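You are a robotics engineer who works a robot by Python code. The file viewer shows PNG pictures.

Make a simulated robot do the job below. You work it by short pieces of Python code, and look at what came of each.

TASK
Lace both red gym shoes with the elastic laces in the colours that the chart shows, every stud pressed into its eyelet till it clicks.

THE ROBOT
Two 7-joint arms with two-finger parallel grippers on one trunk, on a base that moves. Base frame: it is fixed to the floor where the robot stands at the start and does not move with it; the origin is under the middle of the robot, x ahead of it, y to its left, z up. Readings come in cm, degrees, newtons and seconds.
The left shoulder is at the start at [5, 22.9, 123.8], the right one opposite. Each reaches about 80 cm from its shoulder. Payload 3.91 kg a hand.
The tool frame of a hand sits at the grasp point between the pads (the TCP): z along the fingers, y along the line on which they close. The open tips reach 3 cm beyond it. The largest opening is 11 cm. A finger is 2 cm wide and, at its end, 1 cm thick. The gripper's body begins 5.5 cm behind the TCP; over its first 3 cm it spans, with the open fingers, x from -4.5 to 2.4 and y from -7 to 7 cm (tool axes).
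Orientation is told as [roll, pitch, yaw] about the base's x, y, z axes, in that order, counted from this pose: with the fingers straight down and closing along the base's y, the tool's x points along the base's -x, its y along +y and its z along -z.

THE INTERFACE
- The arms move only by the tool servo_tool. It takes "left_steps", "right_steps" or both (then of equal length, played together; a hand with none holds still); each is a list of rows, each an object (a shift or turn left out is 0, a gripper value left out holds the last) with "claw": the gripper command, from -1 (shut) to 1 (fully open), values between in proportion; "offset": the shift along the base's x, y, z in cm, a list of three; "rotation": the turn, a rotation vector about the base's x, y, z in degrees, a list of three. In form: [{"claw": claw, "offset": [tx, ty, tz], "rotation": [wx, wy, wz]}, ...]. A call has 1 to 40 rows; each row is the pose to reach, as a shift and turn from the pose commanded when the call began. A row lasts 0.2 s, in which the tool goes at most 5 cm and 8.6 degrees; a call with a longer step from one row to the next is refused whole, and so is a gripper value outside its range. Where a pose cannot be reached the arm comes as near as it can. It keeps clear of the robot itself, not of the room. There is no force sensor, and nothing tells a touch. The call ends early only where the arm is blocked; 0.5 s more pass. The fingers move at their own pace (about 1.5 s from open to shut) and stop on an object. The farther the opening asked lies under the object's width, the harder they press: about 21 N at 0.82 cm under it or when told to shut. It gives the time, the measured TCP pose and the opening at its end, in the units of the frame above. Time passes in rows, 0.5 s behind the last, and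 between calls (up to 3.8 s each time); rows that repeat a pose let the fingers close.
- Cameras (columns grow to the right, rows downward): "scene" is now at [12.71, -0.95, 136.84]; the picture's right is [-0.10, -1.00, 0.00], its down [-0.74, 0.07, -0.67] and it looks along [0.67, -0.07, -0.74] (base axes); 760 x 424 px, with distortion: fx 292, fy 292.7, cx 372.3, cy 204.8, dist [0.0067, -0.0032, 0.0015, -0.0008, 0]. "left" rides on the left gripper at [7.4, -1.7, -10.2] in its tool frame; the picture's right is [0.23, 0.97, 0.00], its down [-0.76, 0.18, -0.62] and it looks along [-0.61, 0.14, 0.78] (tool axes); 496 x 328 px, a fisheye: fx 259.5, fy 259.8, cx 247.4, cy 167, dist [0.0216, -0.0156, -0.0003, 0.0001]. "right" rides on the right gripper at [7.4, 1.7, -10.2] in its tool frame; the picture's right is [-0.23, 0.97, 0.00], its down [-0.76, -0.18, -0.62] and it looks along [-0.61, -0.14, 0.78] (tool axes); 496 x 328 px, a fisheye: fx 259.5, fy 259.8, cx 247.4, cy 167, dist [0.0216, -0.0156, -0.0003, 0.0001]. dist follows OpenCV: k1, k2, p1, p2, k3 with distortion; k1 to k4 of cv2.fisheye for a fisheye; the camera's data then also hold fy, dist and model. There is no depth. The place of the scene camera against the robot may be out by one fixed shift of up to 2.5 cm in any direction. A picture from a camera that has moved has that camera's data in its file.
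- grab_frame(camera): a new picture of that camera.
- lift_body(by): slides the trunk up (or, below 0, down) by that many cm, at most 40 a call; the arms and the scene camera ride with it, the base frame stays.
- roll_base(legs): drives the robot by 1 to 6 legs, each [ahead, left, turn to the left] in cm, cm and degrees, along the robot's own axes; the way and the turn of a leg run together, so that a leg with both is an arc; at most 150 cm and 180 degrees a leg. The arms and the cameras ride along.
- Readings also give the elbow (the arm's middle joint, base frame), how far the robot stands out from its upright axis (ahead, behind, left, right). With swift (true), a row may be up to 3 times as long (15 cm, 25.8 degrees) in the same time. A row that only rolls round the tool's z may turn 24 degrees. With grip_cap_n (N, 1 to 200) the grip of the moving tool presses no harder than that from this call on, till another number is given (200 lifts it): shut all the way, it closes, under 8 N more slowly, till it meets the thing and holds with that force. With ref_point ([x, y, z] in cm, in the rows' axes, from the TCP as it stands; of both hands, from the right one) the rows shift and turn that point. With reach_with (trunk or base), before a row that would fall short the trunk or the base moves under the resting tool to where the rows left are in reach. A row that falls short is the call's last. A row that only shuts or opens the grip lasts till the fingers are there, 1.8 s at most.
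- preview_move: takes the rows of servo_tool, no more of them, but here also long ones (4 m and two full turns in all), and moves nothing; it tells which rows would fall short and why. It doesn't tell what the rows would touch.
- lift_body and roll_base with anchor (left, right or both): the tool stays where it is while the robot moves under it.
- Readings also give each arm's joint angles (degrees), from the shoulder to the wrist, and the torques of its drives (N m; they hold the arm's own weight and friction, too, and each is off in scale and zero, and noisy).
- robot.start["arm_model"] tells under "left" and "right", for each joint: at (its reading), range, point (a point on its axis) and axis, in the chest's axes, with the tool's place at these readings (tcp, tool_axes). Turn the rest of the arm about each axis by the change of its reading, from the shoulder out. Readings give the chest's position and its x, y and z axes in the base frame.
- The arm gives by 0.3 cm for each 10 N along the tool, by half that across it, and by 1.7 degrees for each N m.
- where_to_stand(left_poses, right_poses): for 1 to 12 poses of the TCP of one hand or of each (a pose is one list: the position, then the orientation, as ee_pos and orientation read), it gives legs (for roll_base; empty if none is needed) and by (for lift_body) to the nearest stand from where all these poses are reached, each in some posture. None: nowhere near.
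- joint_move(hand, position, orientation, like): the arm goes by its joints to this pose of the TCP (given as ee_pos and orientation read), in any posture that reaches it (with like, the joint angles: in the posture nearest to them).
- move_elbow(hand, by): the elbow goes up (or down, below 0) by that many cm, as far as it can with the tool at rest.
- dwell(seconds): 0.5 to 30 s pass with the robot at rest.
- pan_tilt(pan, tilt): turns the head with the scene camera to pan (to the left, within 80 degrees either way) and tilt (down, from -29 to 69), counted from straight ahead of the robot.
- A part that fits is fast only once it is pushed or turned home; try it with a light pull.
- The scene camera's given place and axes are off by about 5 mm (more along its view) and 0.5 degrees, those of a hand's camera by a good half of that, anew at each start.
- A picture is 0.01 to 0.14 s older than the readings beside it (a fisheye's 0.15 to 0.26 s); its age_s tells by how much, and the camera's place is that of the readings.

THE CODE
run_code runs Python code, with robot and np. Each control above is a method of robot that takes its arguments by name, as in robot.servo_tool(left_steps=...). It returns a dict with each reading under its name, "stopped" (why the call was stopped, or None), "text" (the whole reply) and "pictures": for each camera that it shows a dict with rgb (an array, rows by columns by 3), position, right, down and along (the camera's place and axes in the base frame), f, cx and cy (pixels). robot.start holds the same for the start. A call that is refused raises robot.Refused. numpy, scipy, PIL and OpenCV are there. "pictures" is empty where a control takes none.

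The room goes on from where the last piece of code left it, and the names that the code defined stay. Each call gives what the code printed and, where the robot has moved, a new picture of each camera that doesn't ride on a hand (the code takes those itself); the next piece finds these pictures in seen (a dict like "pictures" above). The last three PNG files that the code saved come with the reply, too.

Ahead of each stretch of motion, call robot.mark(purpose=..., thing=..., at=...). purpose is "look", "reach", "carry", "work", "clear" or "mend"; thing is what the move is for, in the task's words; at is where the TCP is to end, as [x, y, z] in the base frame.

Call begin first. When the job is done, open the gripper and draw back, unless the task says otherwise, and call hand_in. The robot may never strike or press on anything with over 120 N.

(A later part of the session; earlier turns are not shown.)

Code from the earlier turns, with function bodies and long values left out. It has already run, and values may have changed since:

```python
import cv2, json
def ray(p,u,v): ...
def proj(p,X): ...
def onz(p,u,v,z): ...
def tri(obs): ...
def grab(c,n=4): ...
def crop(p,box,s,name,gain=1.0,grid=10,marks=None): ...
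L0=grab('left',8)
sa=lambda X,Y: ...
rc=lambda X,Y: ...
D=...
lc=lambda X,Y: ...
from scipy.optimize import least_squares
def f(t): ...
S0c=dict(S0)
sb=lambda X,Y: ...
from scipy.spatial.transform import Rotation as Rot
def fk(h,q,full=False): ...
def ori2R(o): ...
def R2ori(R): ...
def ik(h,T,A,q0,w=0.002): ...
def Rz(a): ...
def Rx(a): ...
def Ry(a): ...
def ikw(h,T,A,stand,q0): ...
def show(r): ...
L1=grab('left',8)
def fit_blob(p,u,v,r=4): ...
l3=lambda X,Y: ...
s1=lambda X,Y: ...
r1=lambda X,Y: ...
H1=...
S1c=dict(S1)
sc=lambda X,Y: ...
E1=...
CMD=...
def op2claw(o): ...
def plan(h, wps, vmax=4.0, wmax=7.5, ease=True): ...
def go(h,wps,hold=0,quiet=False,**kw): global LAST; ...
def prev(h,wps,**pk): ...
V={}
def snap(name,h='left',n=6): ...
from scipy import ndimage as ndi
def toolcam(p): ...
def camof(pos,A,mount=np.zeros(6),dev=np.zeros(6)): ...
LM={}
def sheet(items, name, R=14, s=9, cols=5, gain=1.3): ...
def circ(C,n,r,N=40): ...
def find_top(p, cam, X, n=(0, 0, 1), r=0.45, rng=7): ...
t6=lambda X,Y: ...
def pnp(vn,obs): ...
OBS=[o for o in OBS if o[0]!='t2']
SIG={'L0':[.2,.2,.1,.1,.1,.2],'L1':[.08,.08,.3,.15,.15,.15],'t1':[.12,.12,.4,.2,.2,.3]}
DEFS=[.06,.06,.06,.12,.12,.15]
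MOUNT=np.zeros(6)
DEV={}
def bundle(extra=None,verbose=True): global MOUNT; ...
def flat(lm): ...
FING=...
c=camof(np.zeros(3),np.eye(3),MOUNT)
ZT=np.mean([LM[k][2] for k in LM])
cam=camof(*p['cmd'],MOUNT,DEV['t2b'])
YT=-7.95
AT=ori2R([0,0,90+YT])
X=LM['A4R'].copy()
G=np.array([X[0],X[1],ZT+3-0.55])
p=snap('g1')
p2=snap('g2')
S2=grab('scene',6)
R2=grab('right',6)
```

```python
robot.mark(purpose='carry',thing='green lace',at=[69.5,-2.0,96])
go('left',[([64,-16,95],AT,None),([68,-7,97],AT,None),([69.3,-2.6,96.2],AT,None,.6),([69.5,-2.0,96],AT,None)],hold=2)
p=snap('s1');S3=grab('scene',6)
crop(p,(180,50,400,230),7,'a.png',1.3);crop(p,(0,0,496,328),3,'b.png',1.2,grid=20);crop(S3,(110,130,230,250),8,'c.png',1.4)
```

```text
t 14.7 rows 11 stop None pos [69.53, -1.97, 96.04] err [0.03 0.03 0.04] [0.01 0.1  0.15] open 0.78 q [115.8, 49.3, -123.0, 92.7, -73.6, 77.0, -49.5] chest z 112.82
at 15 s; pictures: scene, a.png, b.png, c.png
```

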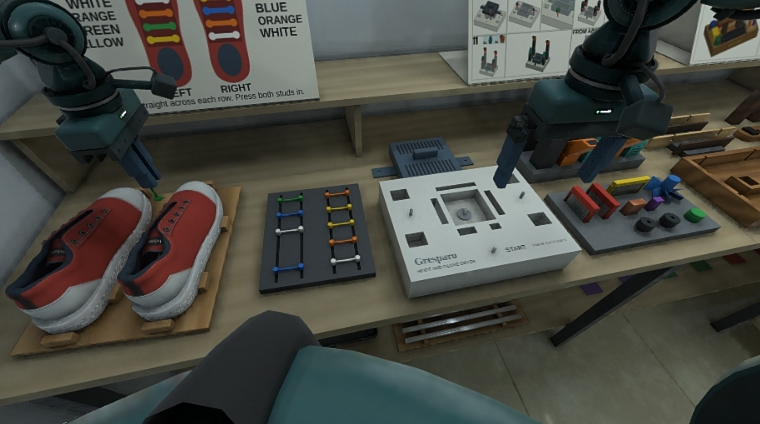

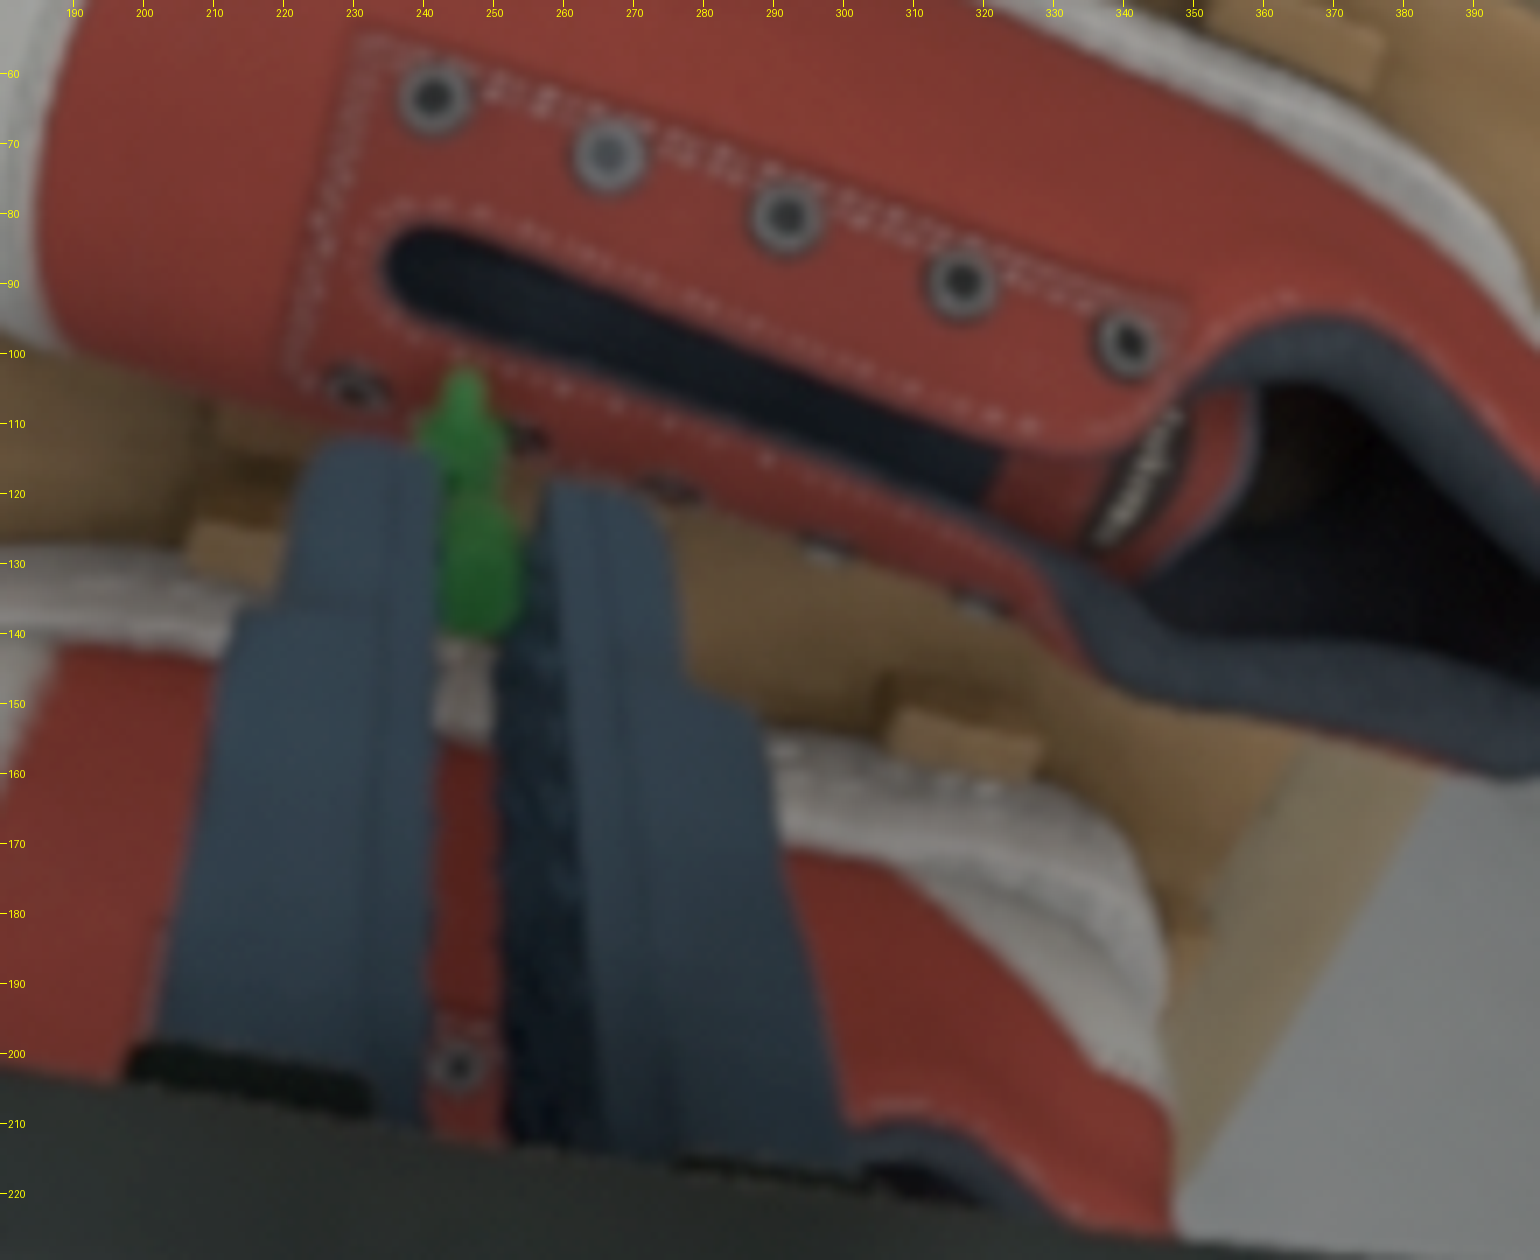

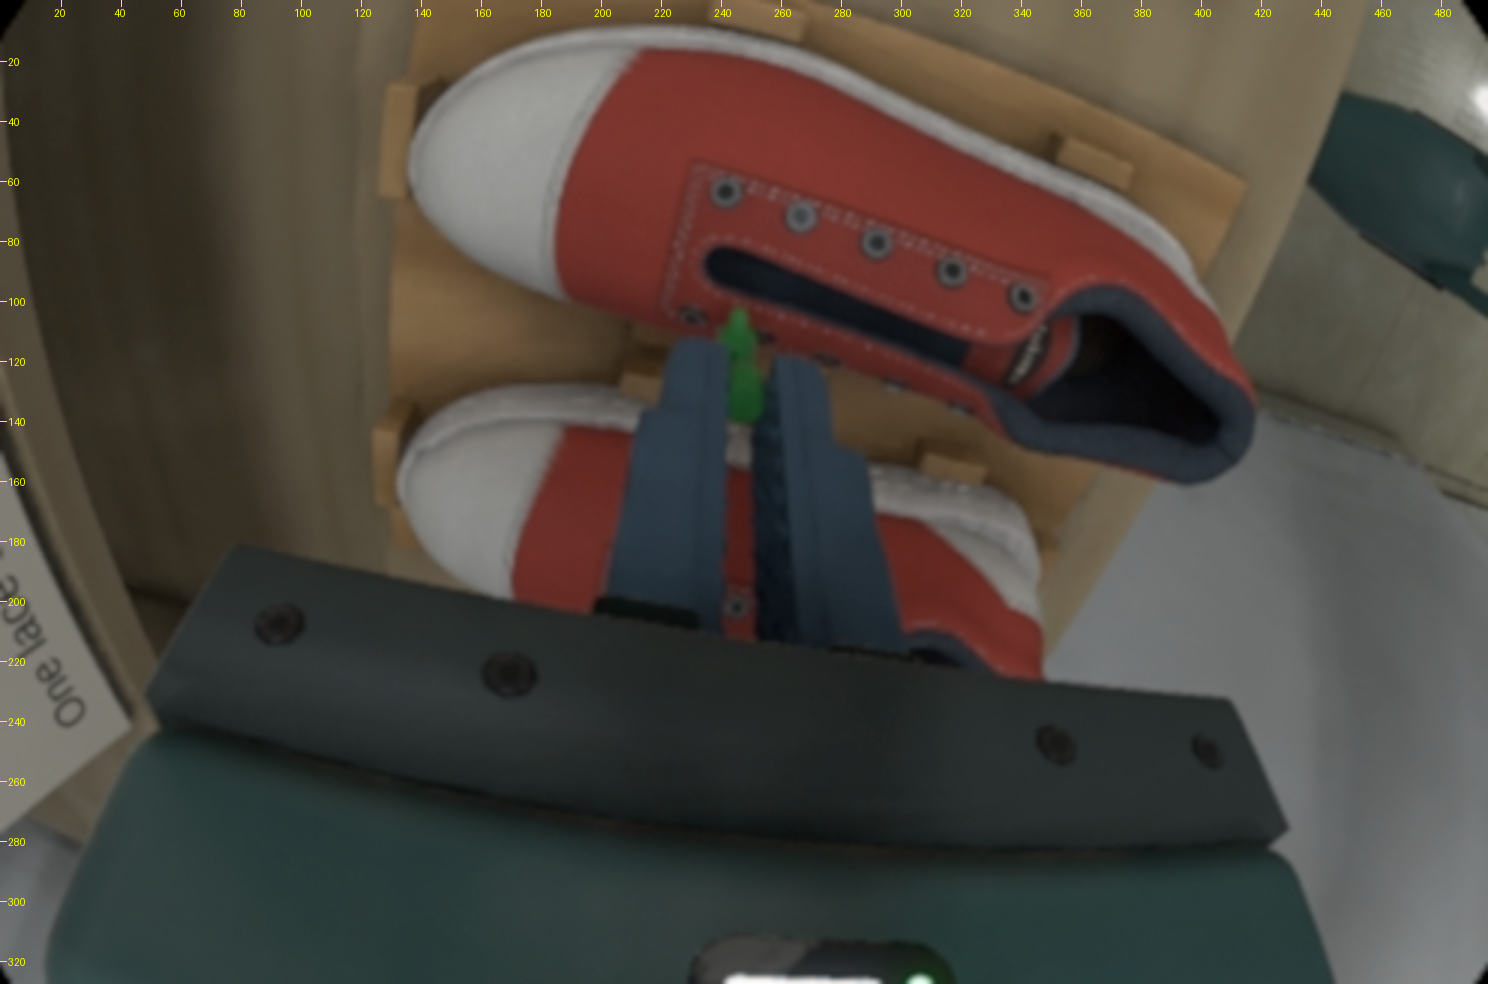

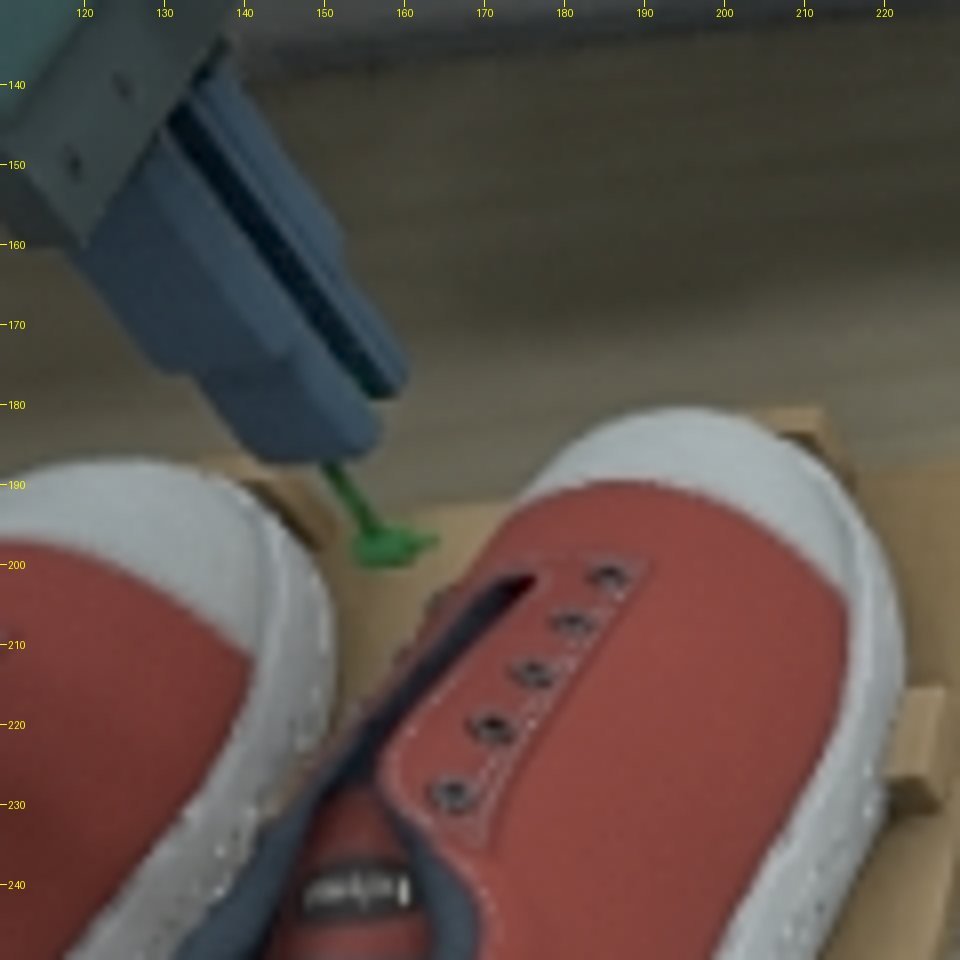

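```python
def ringfit(p,u,v,R=8,s=4):
    W=(2*R+1)*s
    M_=np.array([[1/s,0,u-(W/2-.5)/s],[0,1/s,v-(W/2-.5)/s]])
    a=cv2.warpAffine(p['rgb'].astype(np.float32),M_,(W,W),flags=cv2.INTER_CUBIC|cv2.WARP_INVERSE_MAP)
    red=(a[...,0]-a[...,1])/(a[...,0]+a[...,1]+10)
    hi=np.percentile(red,75);lo=np.percentile(red,3)
    m=red<(hi+lo)/2;lab,n=ndi.label(m);k=lab[W//2,W//2]
    if k==0: return None
    m=ndi.binary_fill_holes(lab==k);ys,xs=np.nonzero(m)
    c=np.array([xs.mean(),ys.mean()]);C=np.cov(xs,ys);w,e=np.linalg.eigh(C)
    return (c-(W/2-.5))/s+[u,v],4*np.sqrt(w[::-1])/s,np.degrees(np.arctan2(e[1,1],e[0,1]))%180
s7=lambda X,Y:(180+X/7-.5,50+Y/7-.5)
pk={'RR1':(434,96),'RR2':(608,155),'RR3':(786,217),'RR4':(963,281),'RR5':(1130,343),'RL1':(355,388),'RL3':(669,490),'RL4':(826,549),'RL5':(978,603)}
p=V['s1'];cam=camof(*p['cmd'],MOUNT);its=[]
for k,xy in pk.items():
    uv=s7(*xy);f=ringfit(p,*uv);print(k,np.array(uv),f);its.append((p,k,uv))
sheet(its,'a.png',R=10,s=12,cols=5,gain=1.6)
crop(L1,(370,140,460,215),14,'b.png',1.5,grid=5);crop(L0,(160,165,270,215),13,'c.png',1.5,grid=5)
```

```text
RR1 [241.5   63.21] (array([241.79,  63.46]), array([11.02, 10.53]), np.float64(125.14659810082586))
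RR2 [266.36  71.64] (array([266.72,  71.57]), array([11.32, 10.81]), np.float64(118.0001473064486))
RR3 [291.79  80.5 ] (array([291.89,  80.43]), array([11.05, 10.64]), np.float64(84.0260292844152))
RR4 [317.07  89.64] (array([316.94,  89.92]), array([10.75, 10.12]), np.float64(65.1799165198604))
RR5 [340.93  98.5 ] (array([340.64,  98.73]), array([10.06,  8.75]), np.float64(54.44900004515196))
RL1 [230.21 104.93] (array([230.58, 105.01]), array([8.91, 5.69]), np.float64(24.8349426058802))
RL3 [275.07 119.5 ] None
RL4 [297.5  127.93] (array([296.66, 131.57]), array([18.99, 11.27]), np.float64(13.135312584555123))
RL5 [319.21 135.64] (array([317.94, 139.45]), array([18.43, 10.94]), np.float64(17.036336669499036))
at 15 s; pictures: a.png, b.png, c.png
```

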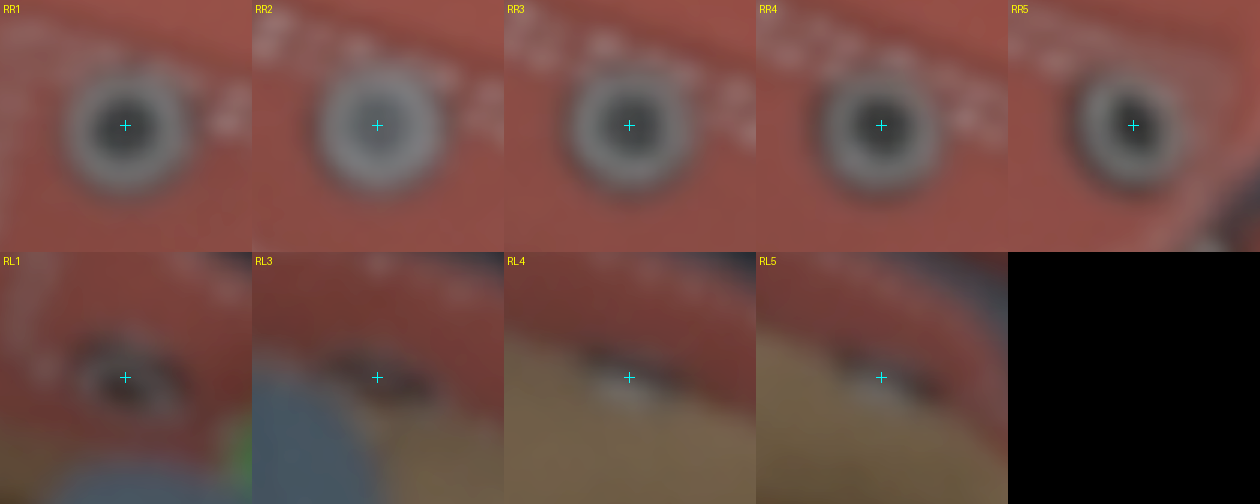

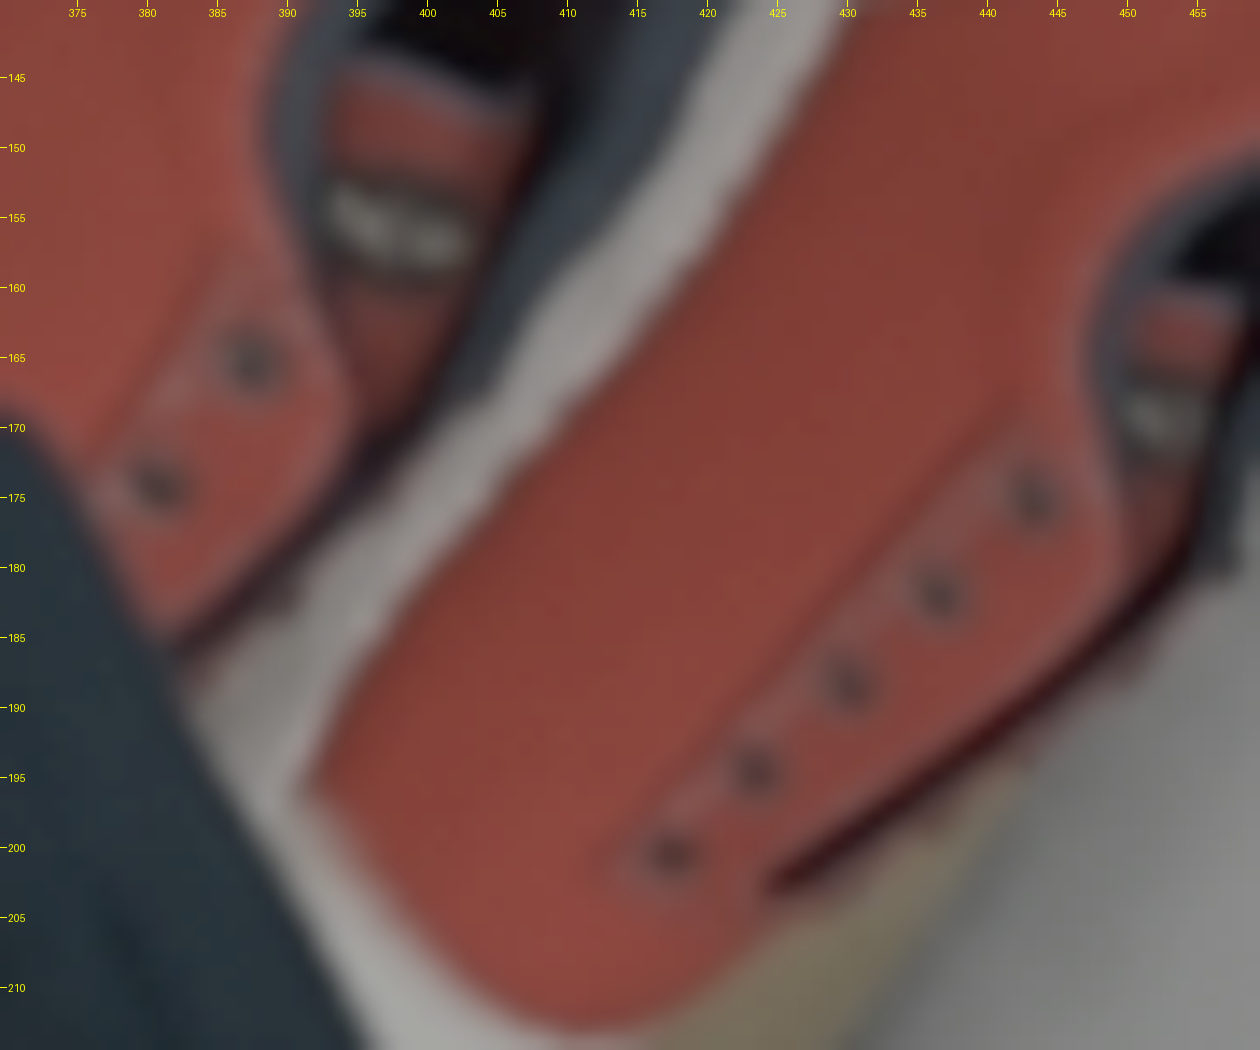

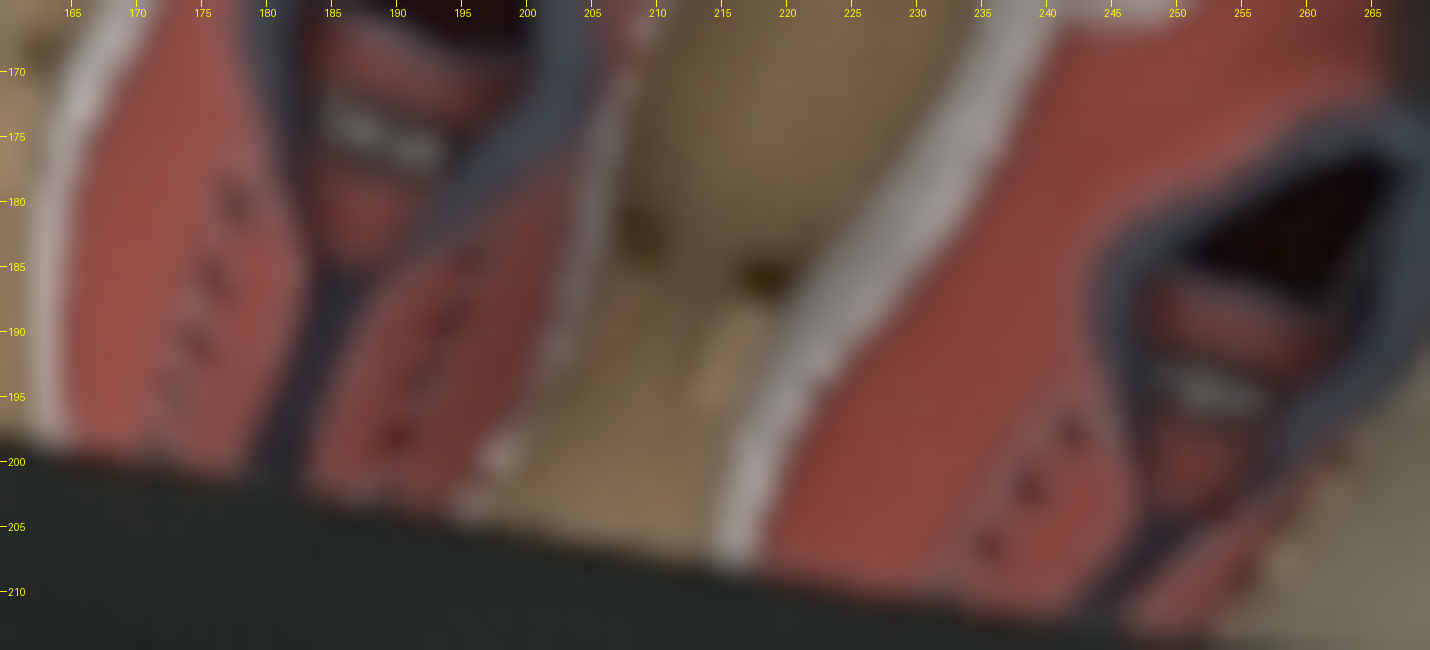

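```python
_camof=camof
def viewcam(v,m=None,dv=None):
    m=MOUNT if m is None else m; dv=DEV.get(v,np.zeros(6)) if dv is None else dv
    p=V[v]
    if 'cmd' in p: return camof(*p['cmd'],m,dv)
    q={k:p[k] for k in['f','fy','cx','cy','dist','model']};R=Rot.from_rotvec(np.radians(dv[3:])).as_matrix()
    q.update(position=p['position']+dv[:3],right=R@p['right'],down=R@p['down'],along=R@p['along']);return q
def bundle(extra=None,verbose=True):
    global MOUNT
    vs=sorted({o[0] for o in OBS});ks=sorted({o[1] for o in OBS})
    by={v:[o for o in OBS if o[0]==v] for v in vs}
    ki={k:i for i,k in enumerate(ks)}
    idx={v:[ki[o[1]] for o in by[v]] for v in vs};uvs={v:np.array([o[2] for o in by[v]]) for v in vs};sg={v:np.array([o[3] for o in by[v]])[:,None] for v in vs}
    L0_=np.array([LM[k] for k in ks]);n0=6+6*len(vs)
    def f(x):
        m=x[:6];L=x[n0:].reshape(-1,3);res=[m/np.array([.25,.25,.25,.4,.4,.4])]
        for i,v in enumerate(vs):
            dv=x[6+6*i:12+6*i];res.append(dv/np.array(SIG.get(v,DEFS)))
            res.append(((proj(viewcam(v,m,dv),L[idx[v]])-uvs[v])/sg[v]).ravel())
        c=camof(np.zeros(3),np.eye(3),m)
        res.append(((proj(c,[a[0] for a in FING])-np.array([a[1] for a in FING]))/np.array([a[2] for a in FING])[:,None]).ravel())
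        res.append((L-L0_).ravel()/3)
        if extra: res.append(extra({k:L[i] for k,i in ki.items()}))
        return np.concatenate(res)
    x0=np.concatenate([MOUNT]+[DEV.get(v,np.zeros(6)) for v in vs]+[L0_.ravel()])
    r=least_squares(f,x0,loss='soft_l1',f_scale=2,max_nfev=15);x=r.x
    MOUNT=x[:6].copy()
    for i,v in enumerate(vs): DEV[v]=x[6+6*i:12+6*i].copy()
    for k,i in ki.items(): LM[k]=x[n0+3*i:n0+3*i+3].copy()
    if verbose:
        print('mount',MOUNT,'rms',np.sqrt(np.mean(r.fun**2)))
        for v in vs: print(v,DEV[v],'maxres',np.abs(proj(viewcam(v),[LM[o[1]] for o in by[v]])-uvs[v]).max().round(2))
V['S0']=S0c;V['S1']=S1c;SIG['S0']=SIG['S1']=[1,1,1,.7,.7,.7]
for k,(a,b,c,d) in D.items():
    OBS.append(('S0',k[:2]+'L',np.array(sa(*a)),.5));OBS.append(('S0',k[:2]+'R',np.array(sa(*b)),.5))
for k,(l,s,r) in H1.items():
    if s: OBS.append(('S1',k,np.array(s),.3))
for k,uv in E1.items(): OBS.append(('S1',k,np.array(uv),.3))
for k,xy in pk.items(): OBS.append(('s1',k,np.array(s7(*xy)),.3 if k[1]=='R' else .5))
l14=lambda X,Y:(370+X/14-.5,140+Y/14-.5);l13=lambda X,Y:(160+X/13-.5,165+Y/13-.5)
for k,xy in {'RR5':(250,358),'RR4':(157,485),'LR5':(1033,498),'LR4':(938,592),'LR3':(847,684),'LR2':(756,770),'LR1':(672,853)}.items(): OBS.append(('L1',k,np.array(l14(*xy)),.3))
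for k,xy in {'RR5':(233,203),'RR4':(215,279),'RR3':(196,345),'RL5':(472,258),'RL4':(447,318),'RL3':(420,378),'RL2':(395,435),'LR5':(1070,428),'LR4':(1029,487),'LR3':(988,543)}.items(): OBS.append(('L0',k,np.array(l13(*xy)),.7))
for k,xy in {'LR1':(494,242),'LR2':(477,287),'LR3':(451,337),'LR4':(428,380),'LR5':(403,432),'LL5':(208,402),'LL4':(237,350),'LL3':(268,306),'LL1':(322,228),'RL5':(890,455),'RL4':(908,400),'RL3':(922,355),'RR5':(1088,443),'RR1':(1122,262)}.items(): OBS.append(('S0',k,np.array(sb(*xy)),.6))
for k,xy in {'LL5':(165,468),'LL4':(228,402),'LL3':(297,355),'LL2':(362,303),'LL1':(422,256),'RL1':(1012,208),'RL2':(985,250)}.items(): OBS.append(('S1',k,np.array(sc(*xy)),.9))
OBS.append(('s1','LR1',np.array(s7(459,1067)),.4))
for i in range(5):
    LM['RR%d'%(i+1)]=np.array([69.7-1.95*i,-5+.25*i,87.2+.4*i]);LM['RL%d'%(i+1)]=LM['RR%d'%(i+1)]+[.5,3.8,0]
    LM['LR%d'%(i+1)]=np.array([72.6-1.95*i,8.6+.27*i,86.5+.4*i]);LM['LL%d'%(i+1)]=LM['LR%d'%(i+1)]+[.5,3.8,0]
bundle(flat)
for s in ['RR','RL','LR','LL']:
    for i in range(1,6): print(s,i,LM[s+str(i)])
```

```text
mount [ 0.07  0.01 -0.02 -0.16  0.35 -0.41] rms 4.340343564205908
L0 [ 0.11 -0.33 -0.11 -0.01 -0.02 -0.06] maxres 1.18
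L1 [ 0.06 -0.02 -0.16  0.03 -0.1   0.01] maxres 0.45
S0 [ 0.14  0.09 -0.19 -0.04 -0.01  0.24] maxres 0.89
S1 [ 0.31  0.4  -0.31 -0.05 -0.05  0.03] maxres 2.03
s1 [-0.3  -0.36  0.02 -0.13  0.1  -0.02] maxres 36.9
t1 [-0.03 -0.02 -0.27  0.05  0.08  0.  ] maxres 0.29
t2b [-0.05 -0.12 -0.05 -0.03 -0.    0.02] maxres 0.16
RR 1 [69.71 -4.77 87.15]
RR 2 [67.86 -4.45 87.68]
RR 3 [66.   -4.16 88.2 ]
RR 4 [64.15 -3.89 88.73]
RR 5 [62.26 -3.59 89.01]
RL 1 [70.32 -1.25 87.11]
RL 2 [68.27 -0.96 87.53]
RL 3 [66.67 -0.6  87.79]
RL 4 [64.8  -0.26 88.22]
RL 5 [62.91  0.04 88.6 ]
LR 1 [72.08  8.76 86.7 ]
LR 2 [70.42  9.1  86.93]
LR 3 [68.51  9.35 87.32]
LR 4 [66.62  9.6  87.76]
LR 5 [64.71  9.88 88.18]
LL 1 [73.12 12.52 86.62]
LL 2 [71.16 12.79 87.03]
LL 3 [69.27 13.12 87.54]
LL 4 [67.37 13.42 88.  ]
LL 5 [65.41 13.69 88.39]
at 15 s; pictures: none, as the robot has not moved
```

```python
OBS=[(v,'LR2',uv,s) if (v,k)==('s1','LR1') else (v,k,uv,s) for v,k,uv,s in OBS]
bundle(flat)
for s in ['RR','RL','LR','LL']:
    for i in range(1,6): print(s,i,LM[s+str(i)], np.linalg.norm(LM[s+str(i)]-LM[s+str(max(1,i-1))]).round(2))
cam=viewcam('s1')
for k in ['RR1','RR2','RR3','RR4','RR5','RL1']:
    d=cam['position']-LM[k];print(k,d/np.linalg.norm(d),np.linalg.norm(d))
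# hanging stud
S3c=viewcam('S1');s8=lambda X,Y:(110+X/8-.5,130+Y/8-.5)
A=CMD['left'][1];T=CMD['left'][0]
for a,b in [((438,540),(466,372)),((380,548),(461,440))]:
    X,e=tri([(S3c,*s8(*a)),(cam,*s7(*b))]);print(A.T@(X-T),e)
```

```text
mount [ 0.06 -0.03 -0.02 -0.24  0.36 -0.48] rms 0.5663476021182575
L0 [ 0.05 -0.09  0.04 -0.03 -0.04 -0.08] maxres 0.5
L1 [ 0.01 -0.01  0.08  0.2  -0.05  0.13] maxres 2.37
S0 [-0.15  0.9  -0.22 -0.23 -0.29 -0.15] maxres 3.48
S1 [ 0.04  0.39 -0.02  0.13 -0.13  0.05] maxres 0.52
s1 [ 0.    0.   -0.06 -0.08  0.01 -0.12] maxres 0.95
t1 [-0.07  0.13 -0.16  0.07  0.08  0.06] maxres 0.26
t2b [ 0.   -0.02  0.04  0.   -0.06  0.03] maxres 0.15
RR 1 [70.03 -4.39 87.09] 0.0
RR 2 [68.18 -4.06 87.6 ] 1.94
RR 3 [66.32 -3.77 88.12] 1.95
RR 4 [64.44 -3.47 88.59] 1.96
RR 5 [62.55 -3.16 88.87] 1.94
RL 1 [70.64 -0.77 86.84] 0.0
RL 2 [68.89 -0.48 87.08] 1.79
RL 3 [66.96 -0.14 87.52] 2.01
RL 4 [65.1   0.19 87.97] 1.94
RL 5 [63.25  0.51 88.33] 1.91
LR 1 [72.05  8.94 86.99] 0.0
LR 2 [68.68  8.   88.78] 3.92
LR 3 [68.35  9.54 87.69] 1.91
LR 4 [66.5   9.82 88.09] 1.92
LR 5 [64.64 10.14 88.46] 1.92
LL 1 [72.9  12.69 87.12] 0.0
LL 2 [71.19 13.18 87.48] 1.82
LL 3 [68.91 13.21 88.29] 2.42
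LL 4 [67.11 13.55 88.81] 1.91
LL 5 [65.21 13.85 89.08] 1.94
RR1 [ 0.01 -0.26  0.96] 19.663881133894375
RR2 [ 0.11 -0.29  0.95] 19.37704151127086
RR3 [ 0.2  -0.3   0.93] 19.261431546744824
RR4 [ 0.3  -0.32  0.9 ] 19.390619452480923
RR5 [ 0.39 -0.32  0.86] 19.89471853688354
RL1 [-0.02 -0.42  0.91] 21.14380248574387
[ 0.16 -0.01  6.62] [0.04, 0.04]
[-0.72  0.15  6.55] [0.2, 0.2]
at 15 s; pictures: none, as the robot has not moved
```

```python
OBS=[(v,'LR3',uv,s) if (v,k)==('s1','LR2') else (v,k,uv,s) for v,k,uv,s in OBS]
LM['LR2']=(LM['LR1']+LM['LR3'])/2
bundle(flat)
for s in ['RR','RL','LR','LL']:
    for i in range(1,6): print(s,i,LM[s+str(i)], np.linalg.norm(LM[s+str(i)]-LM[s+str(max(1,i-1))]).round(2))
print(LM['A4R'],LM['A5R'],LM['B1R'])
```

```text
mount [ 0.08 -0.02 -0.02 -0.17  0.27 -0.56] rms 0.3006408516529082
L0 [-0.08 -0.08  0.   -0.03 -0.   -0.02] maxres 0.62
L1 [ 0.03  0.04 -0.04  0.13 -0.04  0.03] maxres 0.45
S0 [-0.25  1.   -0.16 -0.43 -0.23 -0.01] maxres 0.58
S1 [ 0.08  0.6  -0.04 -0.15 -0.1   0.06] maxres 0.41
s1 [ 0.01 -0.02  0.    0.01 -0.01  0.02] maxres 0.13
t1 [-0.06  0.12 -0.2   0.07  0.09  0.04] maxres 0.27
t2b [-0.   -0.02  0.   -0.02 -0.02  0.01] maxres 0.14
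RR 1 [70.05 -4.35 86.95] 0.0
RR 2 [68.18 -4.02 87.47] 1.97
RR 3 [66.31 -3.74 88.01] 1.97
RR 4 [64.42 -3.46 88.51] 1.97
RR 5 [62.51 -3.16 88.79] 1.95
RL 1 [70.66 -0.68 86.7 ] 0.0
RL 2 [68.96 -0.43 86.9 ] 1.73
RL 3 [66.94 -0.08 87.42] 2.12
RL 4 [65.07  0.25 87.88] 1.95
RL 5 [63.2   0.55 88.25] 1.93
LR 1 [72.21  9.07 86.69] 0.0
LR 2 [70.32  9.33 87.1 ] 1.95
LR 3 [68.49  9.66 87.39] 1.88
LR 4 [66.61  9.94 87.81] 1.94
LR 5 [64.74 10.26 88.18] 1.93
LL 1 [73.09 12.86 86.76] 0.0
LL 2 [71.12 13.13 87.33] 2.08
LL 3 [69.08 13.37 87.94] 2.14
LL 4 [67.26 13.72 88.47] 1.92
LL 5 [65.35 14.02 88.73] 1.95
[ 59.68 -22.    80.24] [ 55.54 -21.44  80.23] [ 70.93 -33.49  80.24]
at 15 s; pictures: none, as the robot has not moved
```

```python
YS=-9.0
def frame(theta,phi=14,yaw=YS):
    # tool axes for a stud axis leaning theta to the left (negative: right) and phi toward the toe
    return Rz(yaw)@Ry(phi)@Rx(-theta)@ori2R([0,0,90])
fS=Rz(YS)@[1,0,0];lS=Rz(YS)@[0,1,0];ez=np.array([0,0,1.])
A=frame(-28,15);print(-A[:,2],A[:,1])
HC=np.array([0,0,2.87])
def tcp(H,A,hc=None): return np.array(H)-A@(HC if hc is None else hc)
ridge=(LM['RR1']+LM['RL1'])/2+[0,0,.5]
H=ridge+lS*1.2+ez*4.8
w=[(tcp(H,A),A,None,.7)]
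prev('left',w)
robot.mark(purpose='carry',thing='green lace',at=tcp(H,A).tolist())
go('left',w,hold=3)
p=snap('s2');S3=grab('scene',6)
crop(p,(190,40,400,190),7,'a.png',1.3);crop(p,(0,0,496,328),2,'b.png',1.2,grid=20);crop(S3,(130,150,220,240),10,'c.png',1.4)
```

```text
[ 0.15 -0.5   0.85] [-0.95  0.15  0.26]
every row is in reach
t 17.3 rows 10 stop None pos [70.91, -2.73, 94.6] err [-0.07  0.03  0.03] [ 0.06 -0.28  0.01] open 0.78 q [109.7, 26.6, -129.0, 74.4, -76.0, 96.7, -52.8] chest z 112.82
at 18 s; pictures: scene, a.png, b.png, c.png
```

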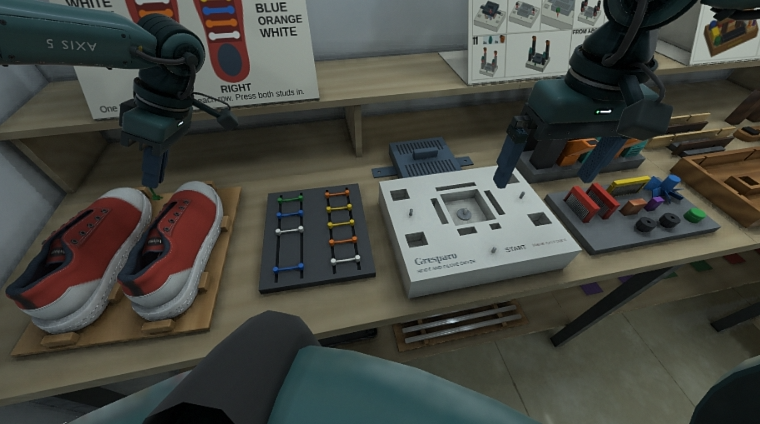

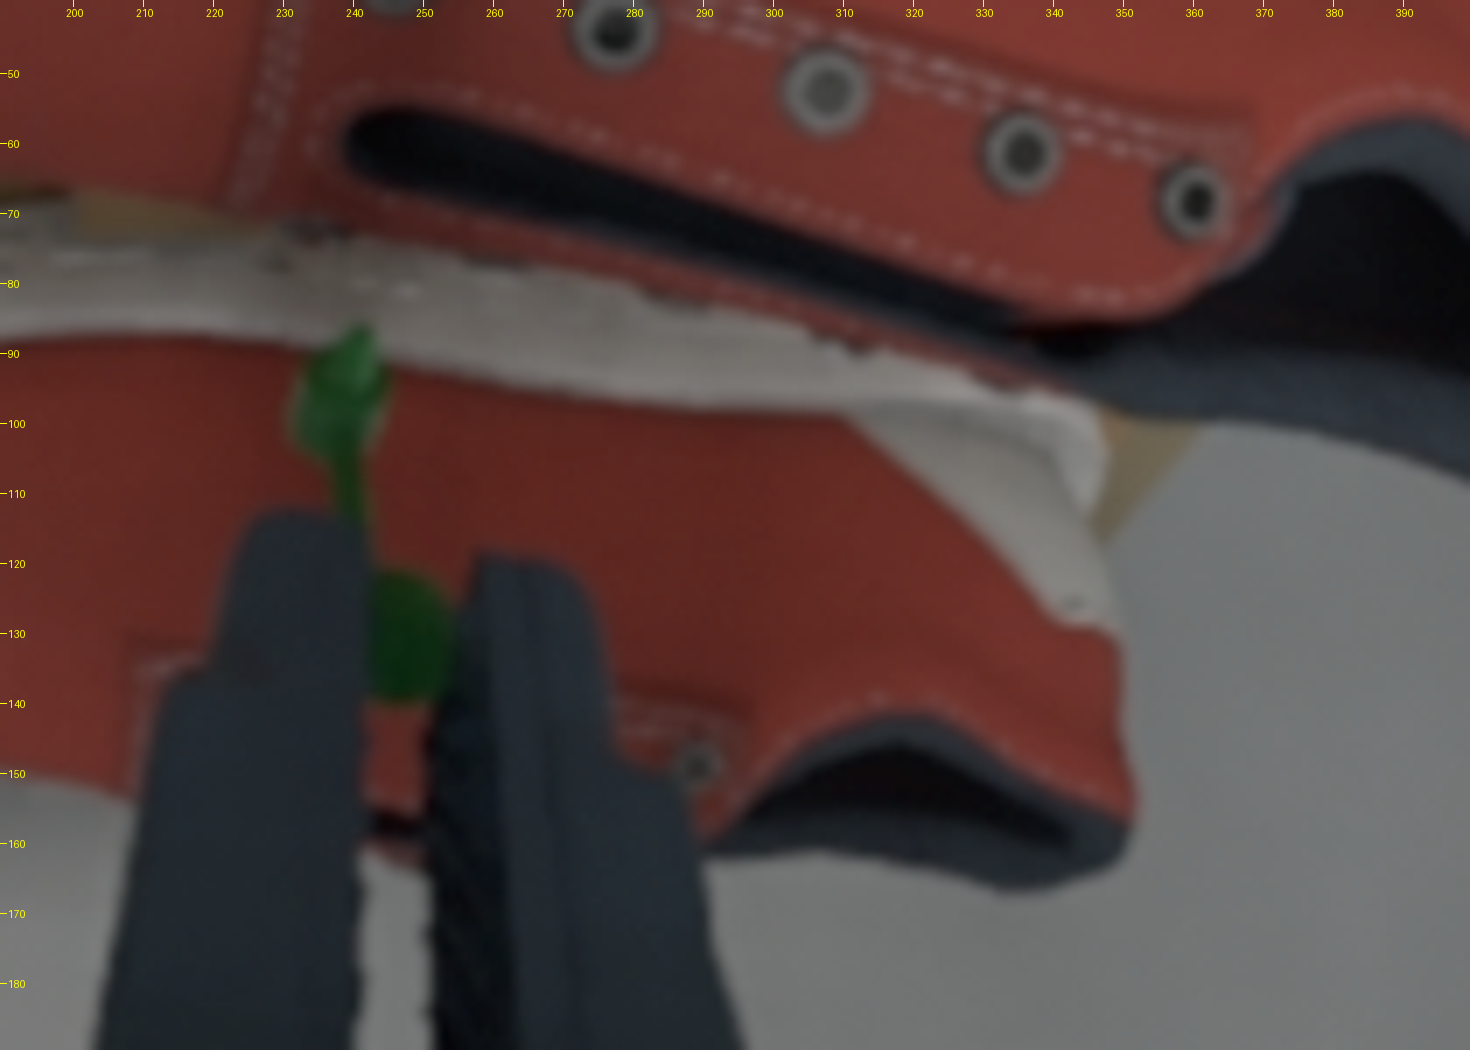

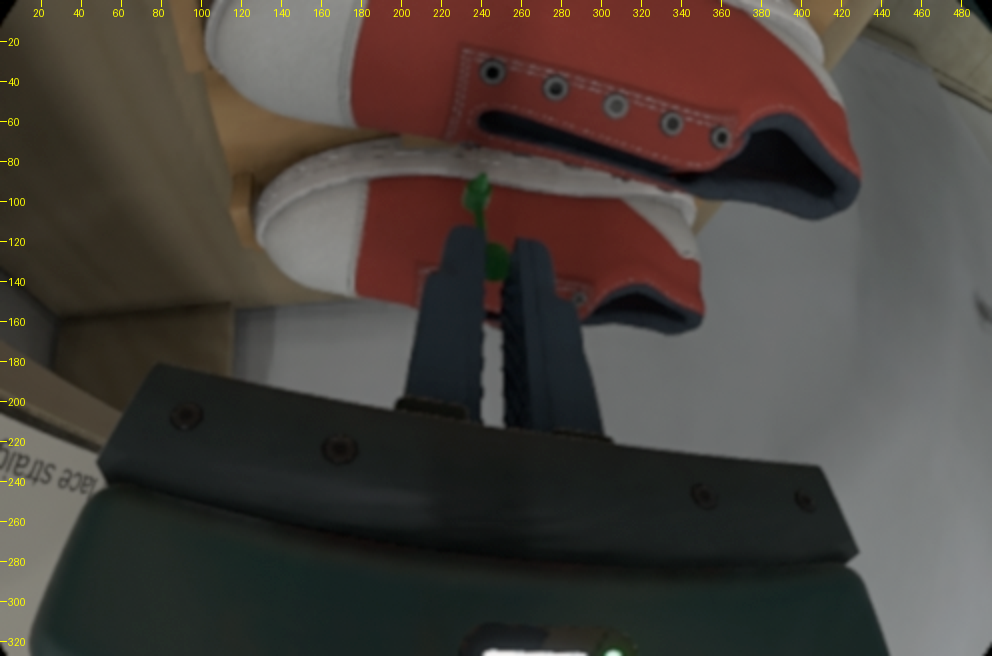

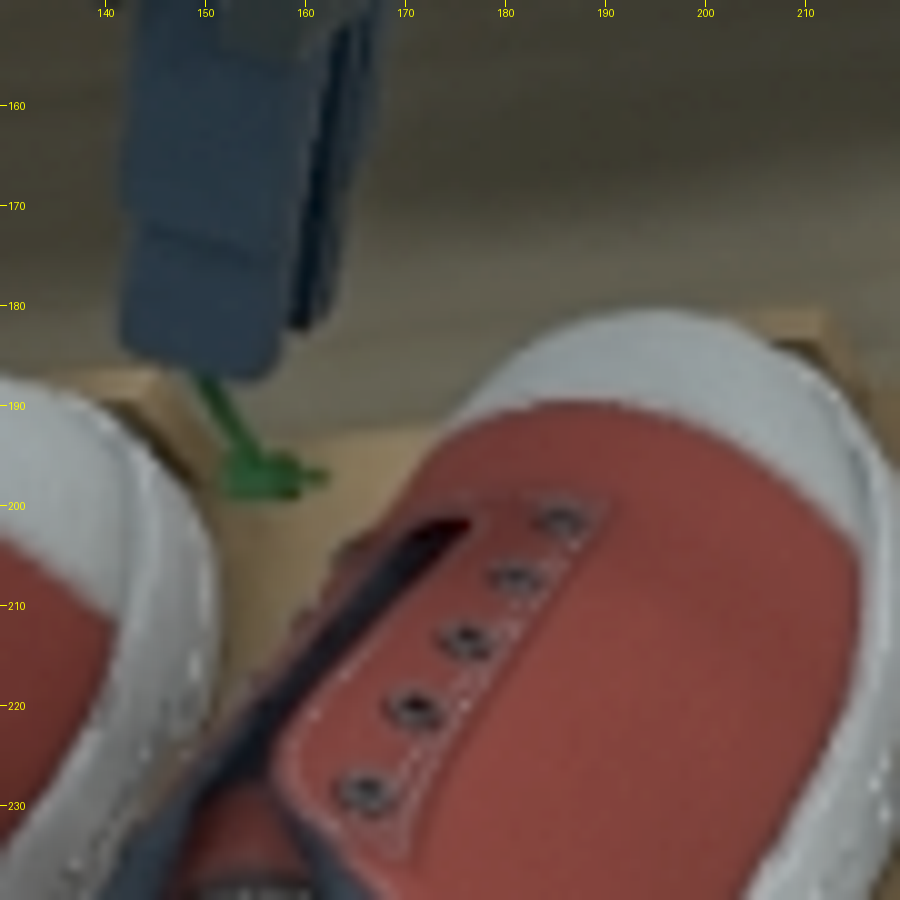

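```python
def ring_uv(p,cam,X,n,rng=5,ro=.40):
    # centre of the non-red ring, found by a matched shape
    a=p['rgb'].astype(float);red=(a[...,0]-a[...,1])/(a[...,0]+a[...,1]+10)
    c=proj(cam,X)[0];ci=np.vstack([proj(cam,circ(X,n,ro*k)) for k in(.55,.8)]);co=np.vstack([proj(cam,circ(X,n,ro*k)) for k in(1.2,1.35)])
    def sc(d): return ndi.map_coordinates(red,(co+d).T[::-1],order=1,mode='nearest').mean()-ndi.map_coordinates(red,(ci+d).T[::-1],order=1,mode='nearest').mean()
    b=max(((sc(np.array([x,y])),x,y) for x in np.arange(-rng,rng+.1,.5) for y in np.arange(-rng,rng+.1,.5)))
    b=max(((sc(np.array([x,y])),x,y) for x in b[1]+np.arange(-.5,.51,.1) for y in b[2]+np.arange(-.5,.51,.1)))
    return c+b[1:],b[0]
TH={1:28,2:32,3:36,4:40,5:42}
def nrm(k,phi=14): return -frame(TH[int(k[2])]*(1 if k[1]=='L' else -1),phi)[:,2]
p=V['s2'];cam=viewcam('s2');its=[]
for k in ['RR1','RR2','RR3','RR4','RR5','LR5']:
    uv,s=ring_uv(p,cam,LM[k],nrm(k));f=ringfit(p,*uv,R=10);d=cam['position']-LM[k];d/=np.linalg.norm(d)
    print(k,uv-proj(cam,LM[k])[0],round(s,2),f,'view',np.array([d@fS,d@lS,d[2]]))
    OBS.append(('s2',k,uv,.3));its.append((p,k,uv,[proj(cam,circ(LM[k],nrm(k),r))+uv-proj(cam,LM[k])[0] for r in(.4,.2)]))
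sheet(its,'a.png',R=10,s=14,cols=3,gain=1.5)
bundle(flat)
for k in ['RR1','RR2','RR3','RR4','RR5','LR5']: print(k,LM[k])
c=camof(np.zeros(3),np.eye(3),MOUNT)
def studpoly(c,Hc,ax):
    ax=np.array(ax,float);Hc=np.array(Hc,float)
    return [proj(c,circ(Hc+ax*h,ax,r)) for h,r in[(-.42,.45),(.42,.45),(1.0,.17)]]
sheet([(V[v],v,(247,129),studpoly(c,HC,[0,0,1])) for v in['g1','s1','s2']],'b.png',R=18,s=12,cols=3,gain=1.9)
```

```text
RR1 [2.2 3.3] 0.31 (array([246.05,  35.12]), array([13.67, 12.95]), np.float64(135.1983362175961)) view [ 0.24 -0.6   0.77]
RR2 [1.8 3. ] 0.31 (array([277.47,  43.03]), array([13.93, 12.96]), np.float64(120.86769684899038)) view [ 0.35 -0.59  0.73]
RR3 [1.  3.5] 0.29 (array([307.55,  51.98]), array([14.27, 13.08]), np.float64(116.50911526976698)) view [ 0.45 -0.58  0.68]
RR4 [0.6 3.4] 0.29 (array([335.41,  61.07]), array([12.5 , 11.71]), np.float64(79.31206565662004)) view [ 0.55 -0.55  0.63]
RR5 [0.1 3.2] 0.26 (array([360.  ,  68.16]), array([11.16, 10.06]), np.float64(76.04401835916178)) view [ 0.63 -0.53  0.58]
LR5 [1.1 1. ] 0.13 (array([284.71, 153.32]), array([16.48, 10.77]), np.float64(134.25536161144595)) view [ 0.4  -0.82  0.4 ]
mount [ 0.12 -0.04 -0.05 -0.18  0.21 -0.64] rms 0.3337139525566053
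L0 [-0.13 -0.08  0.   -0.04  0.01 -0.02] maxres 0.55
L1 [ 0.03  0.05  0.01  0.11 -0.02  0.05] maxres 0.48
S0 [-0.31  1.   -0.12 -0.45 -0.26  0.05] maxres 0.63
S1 [ 0.04  0.62  0.09 -0.21 -0.09  0.11] maxres 0.4
s1 [-0.04  0.04  0.    0.03  0.03 -0.07] maxres 0.15
s2 [ 0.04 -0.13 -0.02  0.02 -0.04  0.07] maxres 0.17
t1 [-0.05  0.13 -0.19  0.07  0.11  0.05] maxres 0.28
t2b [ 0.01 -0.    0.02 -0.02 -0.02  0.02] maxres 0.15
RR1 [69.99 -4.31 87.05]
RR2 [68.13 -3.99 87.54]
RR3 [66.27 -3.7  88.1 ]
RR4 [64.38 -3.42 88.59]
RR5 [62.48 -3.12 88.87]
LR5 [64.64 10.25 88.27]
at 18 s; pictures: a.png, b.png
```

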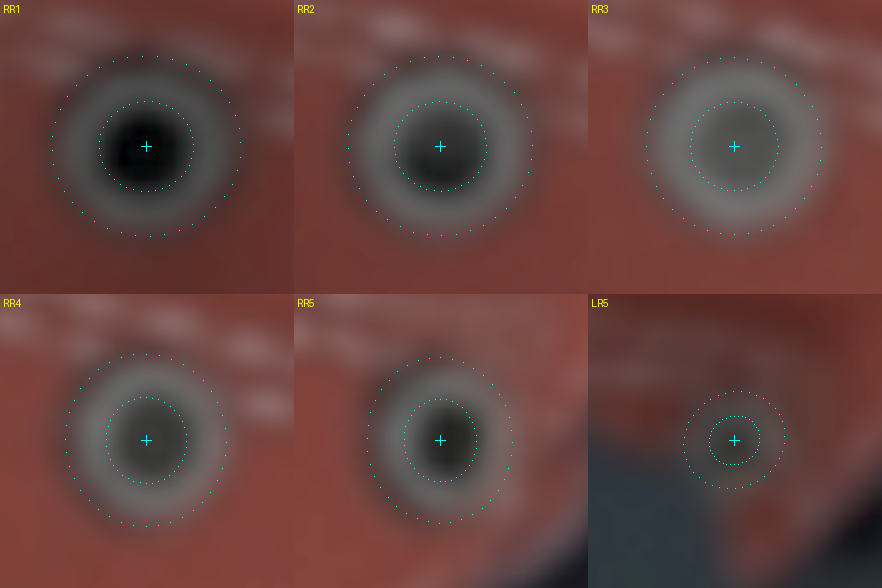

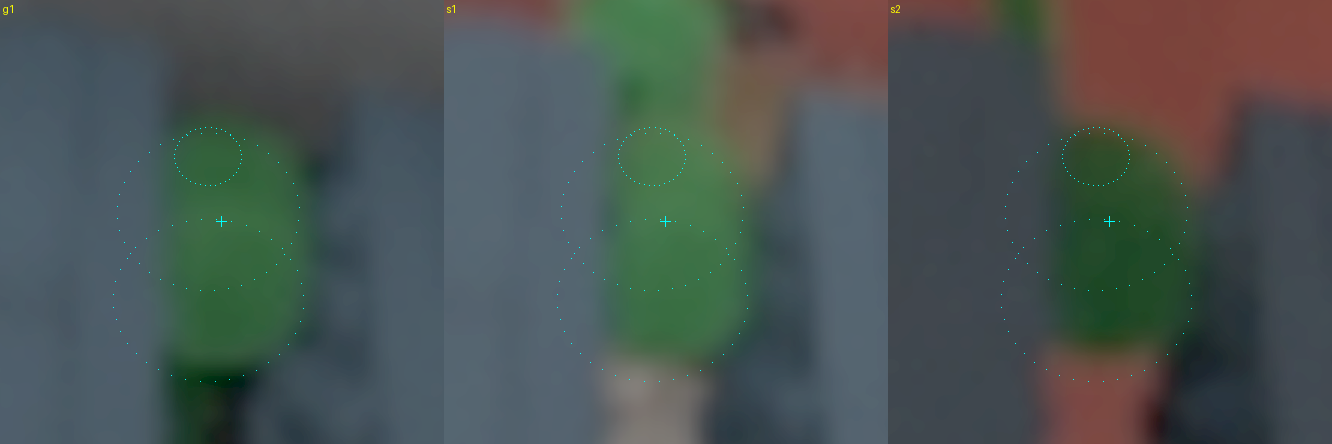

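```python
def held(uv,z=2.87):
    c=camof(np.zeros(3),np.eye(3),MOUNT);return onz(c,*uv,z)
hc=held((247+(208+10-221.5)/12,129+(240-221.5)/12));print(hc)
E=LM['RR1'];A=frame(-28,15);n=-A[:,2]
P_=lambda lat,z:ridge+lS*lat+ez*z
w=[(tcp(P_(1.5,3.4),A,hc),A,None,.25),(tcp(P_(.6,2.6),A,hc),A,None,.25),(tcp(P_(-.8,2.1),A,hc),A,None,.25),(tcp(P_(-2,1.5)+fS*.2,A,hc),A,None,.25),(tcp(E+n*1.5,A,hc),A,None,.15)]
robot.mark(purpose='carry',thing='green lace',at=w[-1][0].tolist())
go('left',w,hold=2)
p=snap('s3');S3=grab('scene',6);cam=viewcam('s3')
crop(p,(200,85,330,185),11,'a.png',1.6,marks=proj(cam,[LM['RR%d'%i] for i in range(1,5)]));crop(S3,(150,175,210,225),16,'c.png',1.4)
```

```text
[0.1  0.02 2.87]
t 20.0 rows 12 stop None pos [70.61, -6.37, 91.04] err [-0.09  0.05  0.23] [ 0.01 -0.08  0.1 ] open 0.78 q [104.3, 21.4, -127.8, 71.2, -75.9, 94.6, -49.3] chest z 112.82
at 20 s; pictures: scene, a.png, c.png
```

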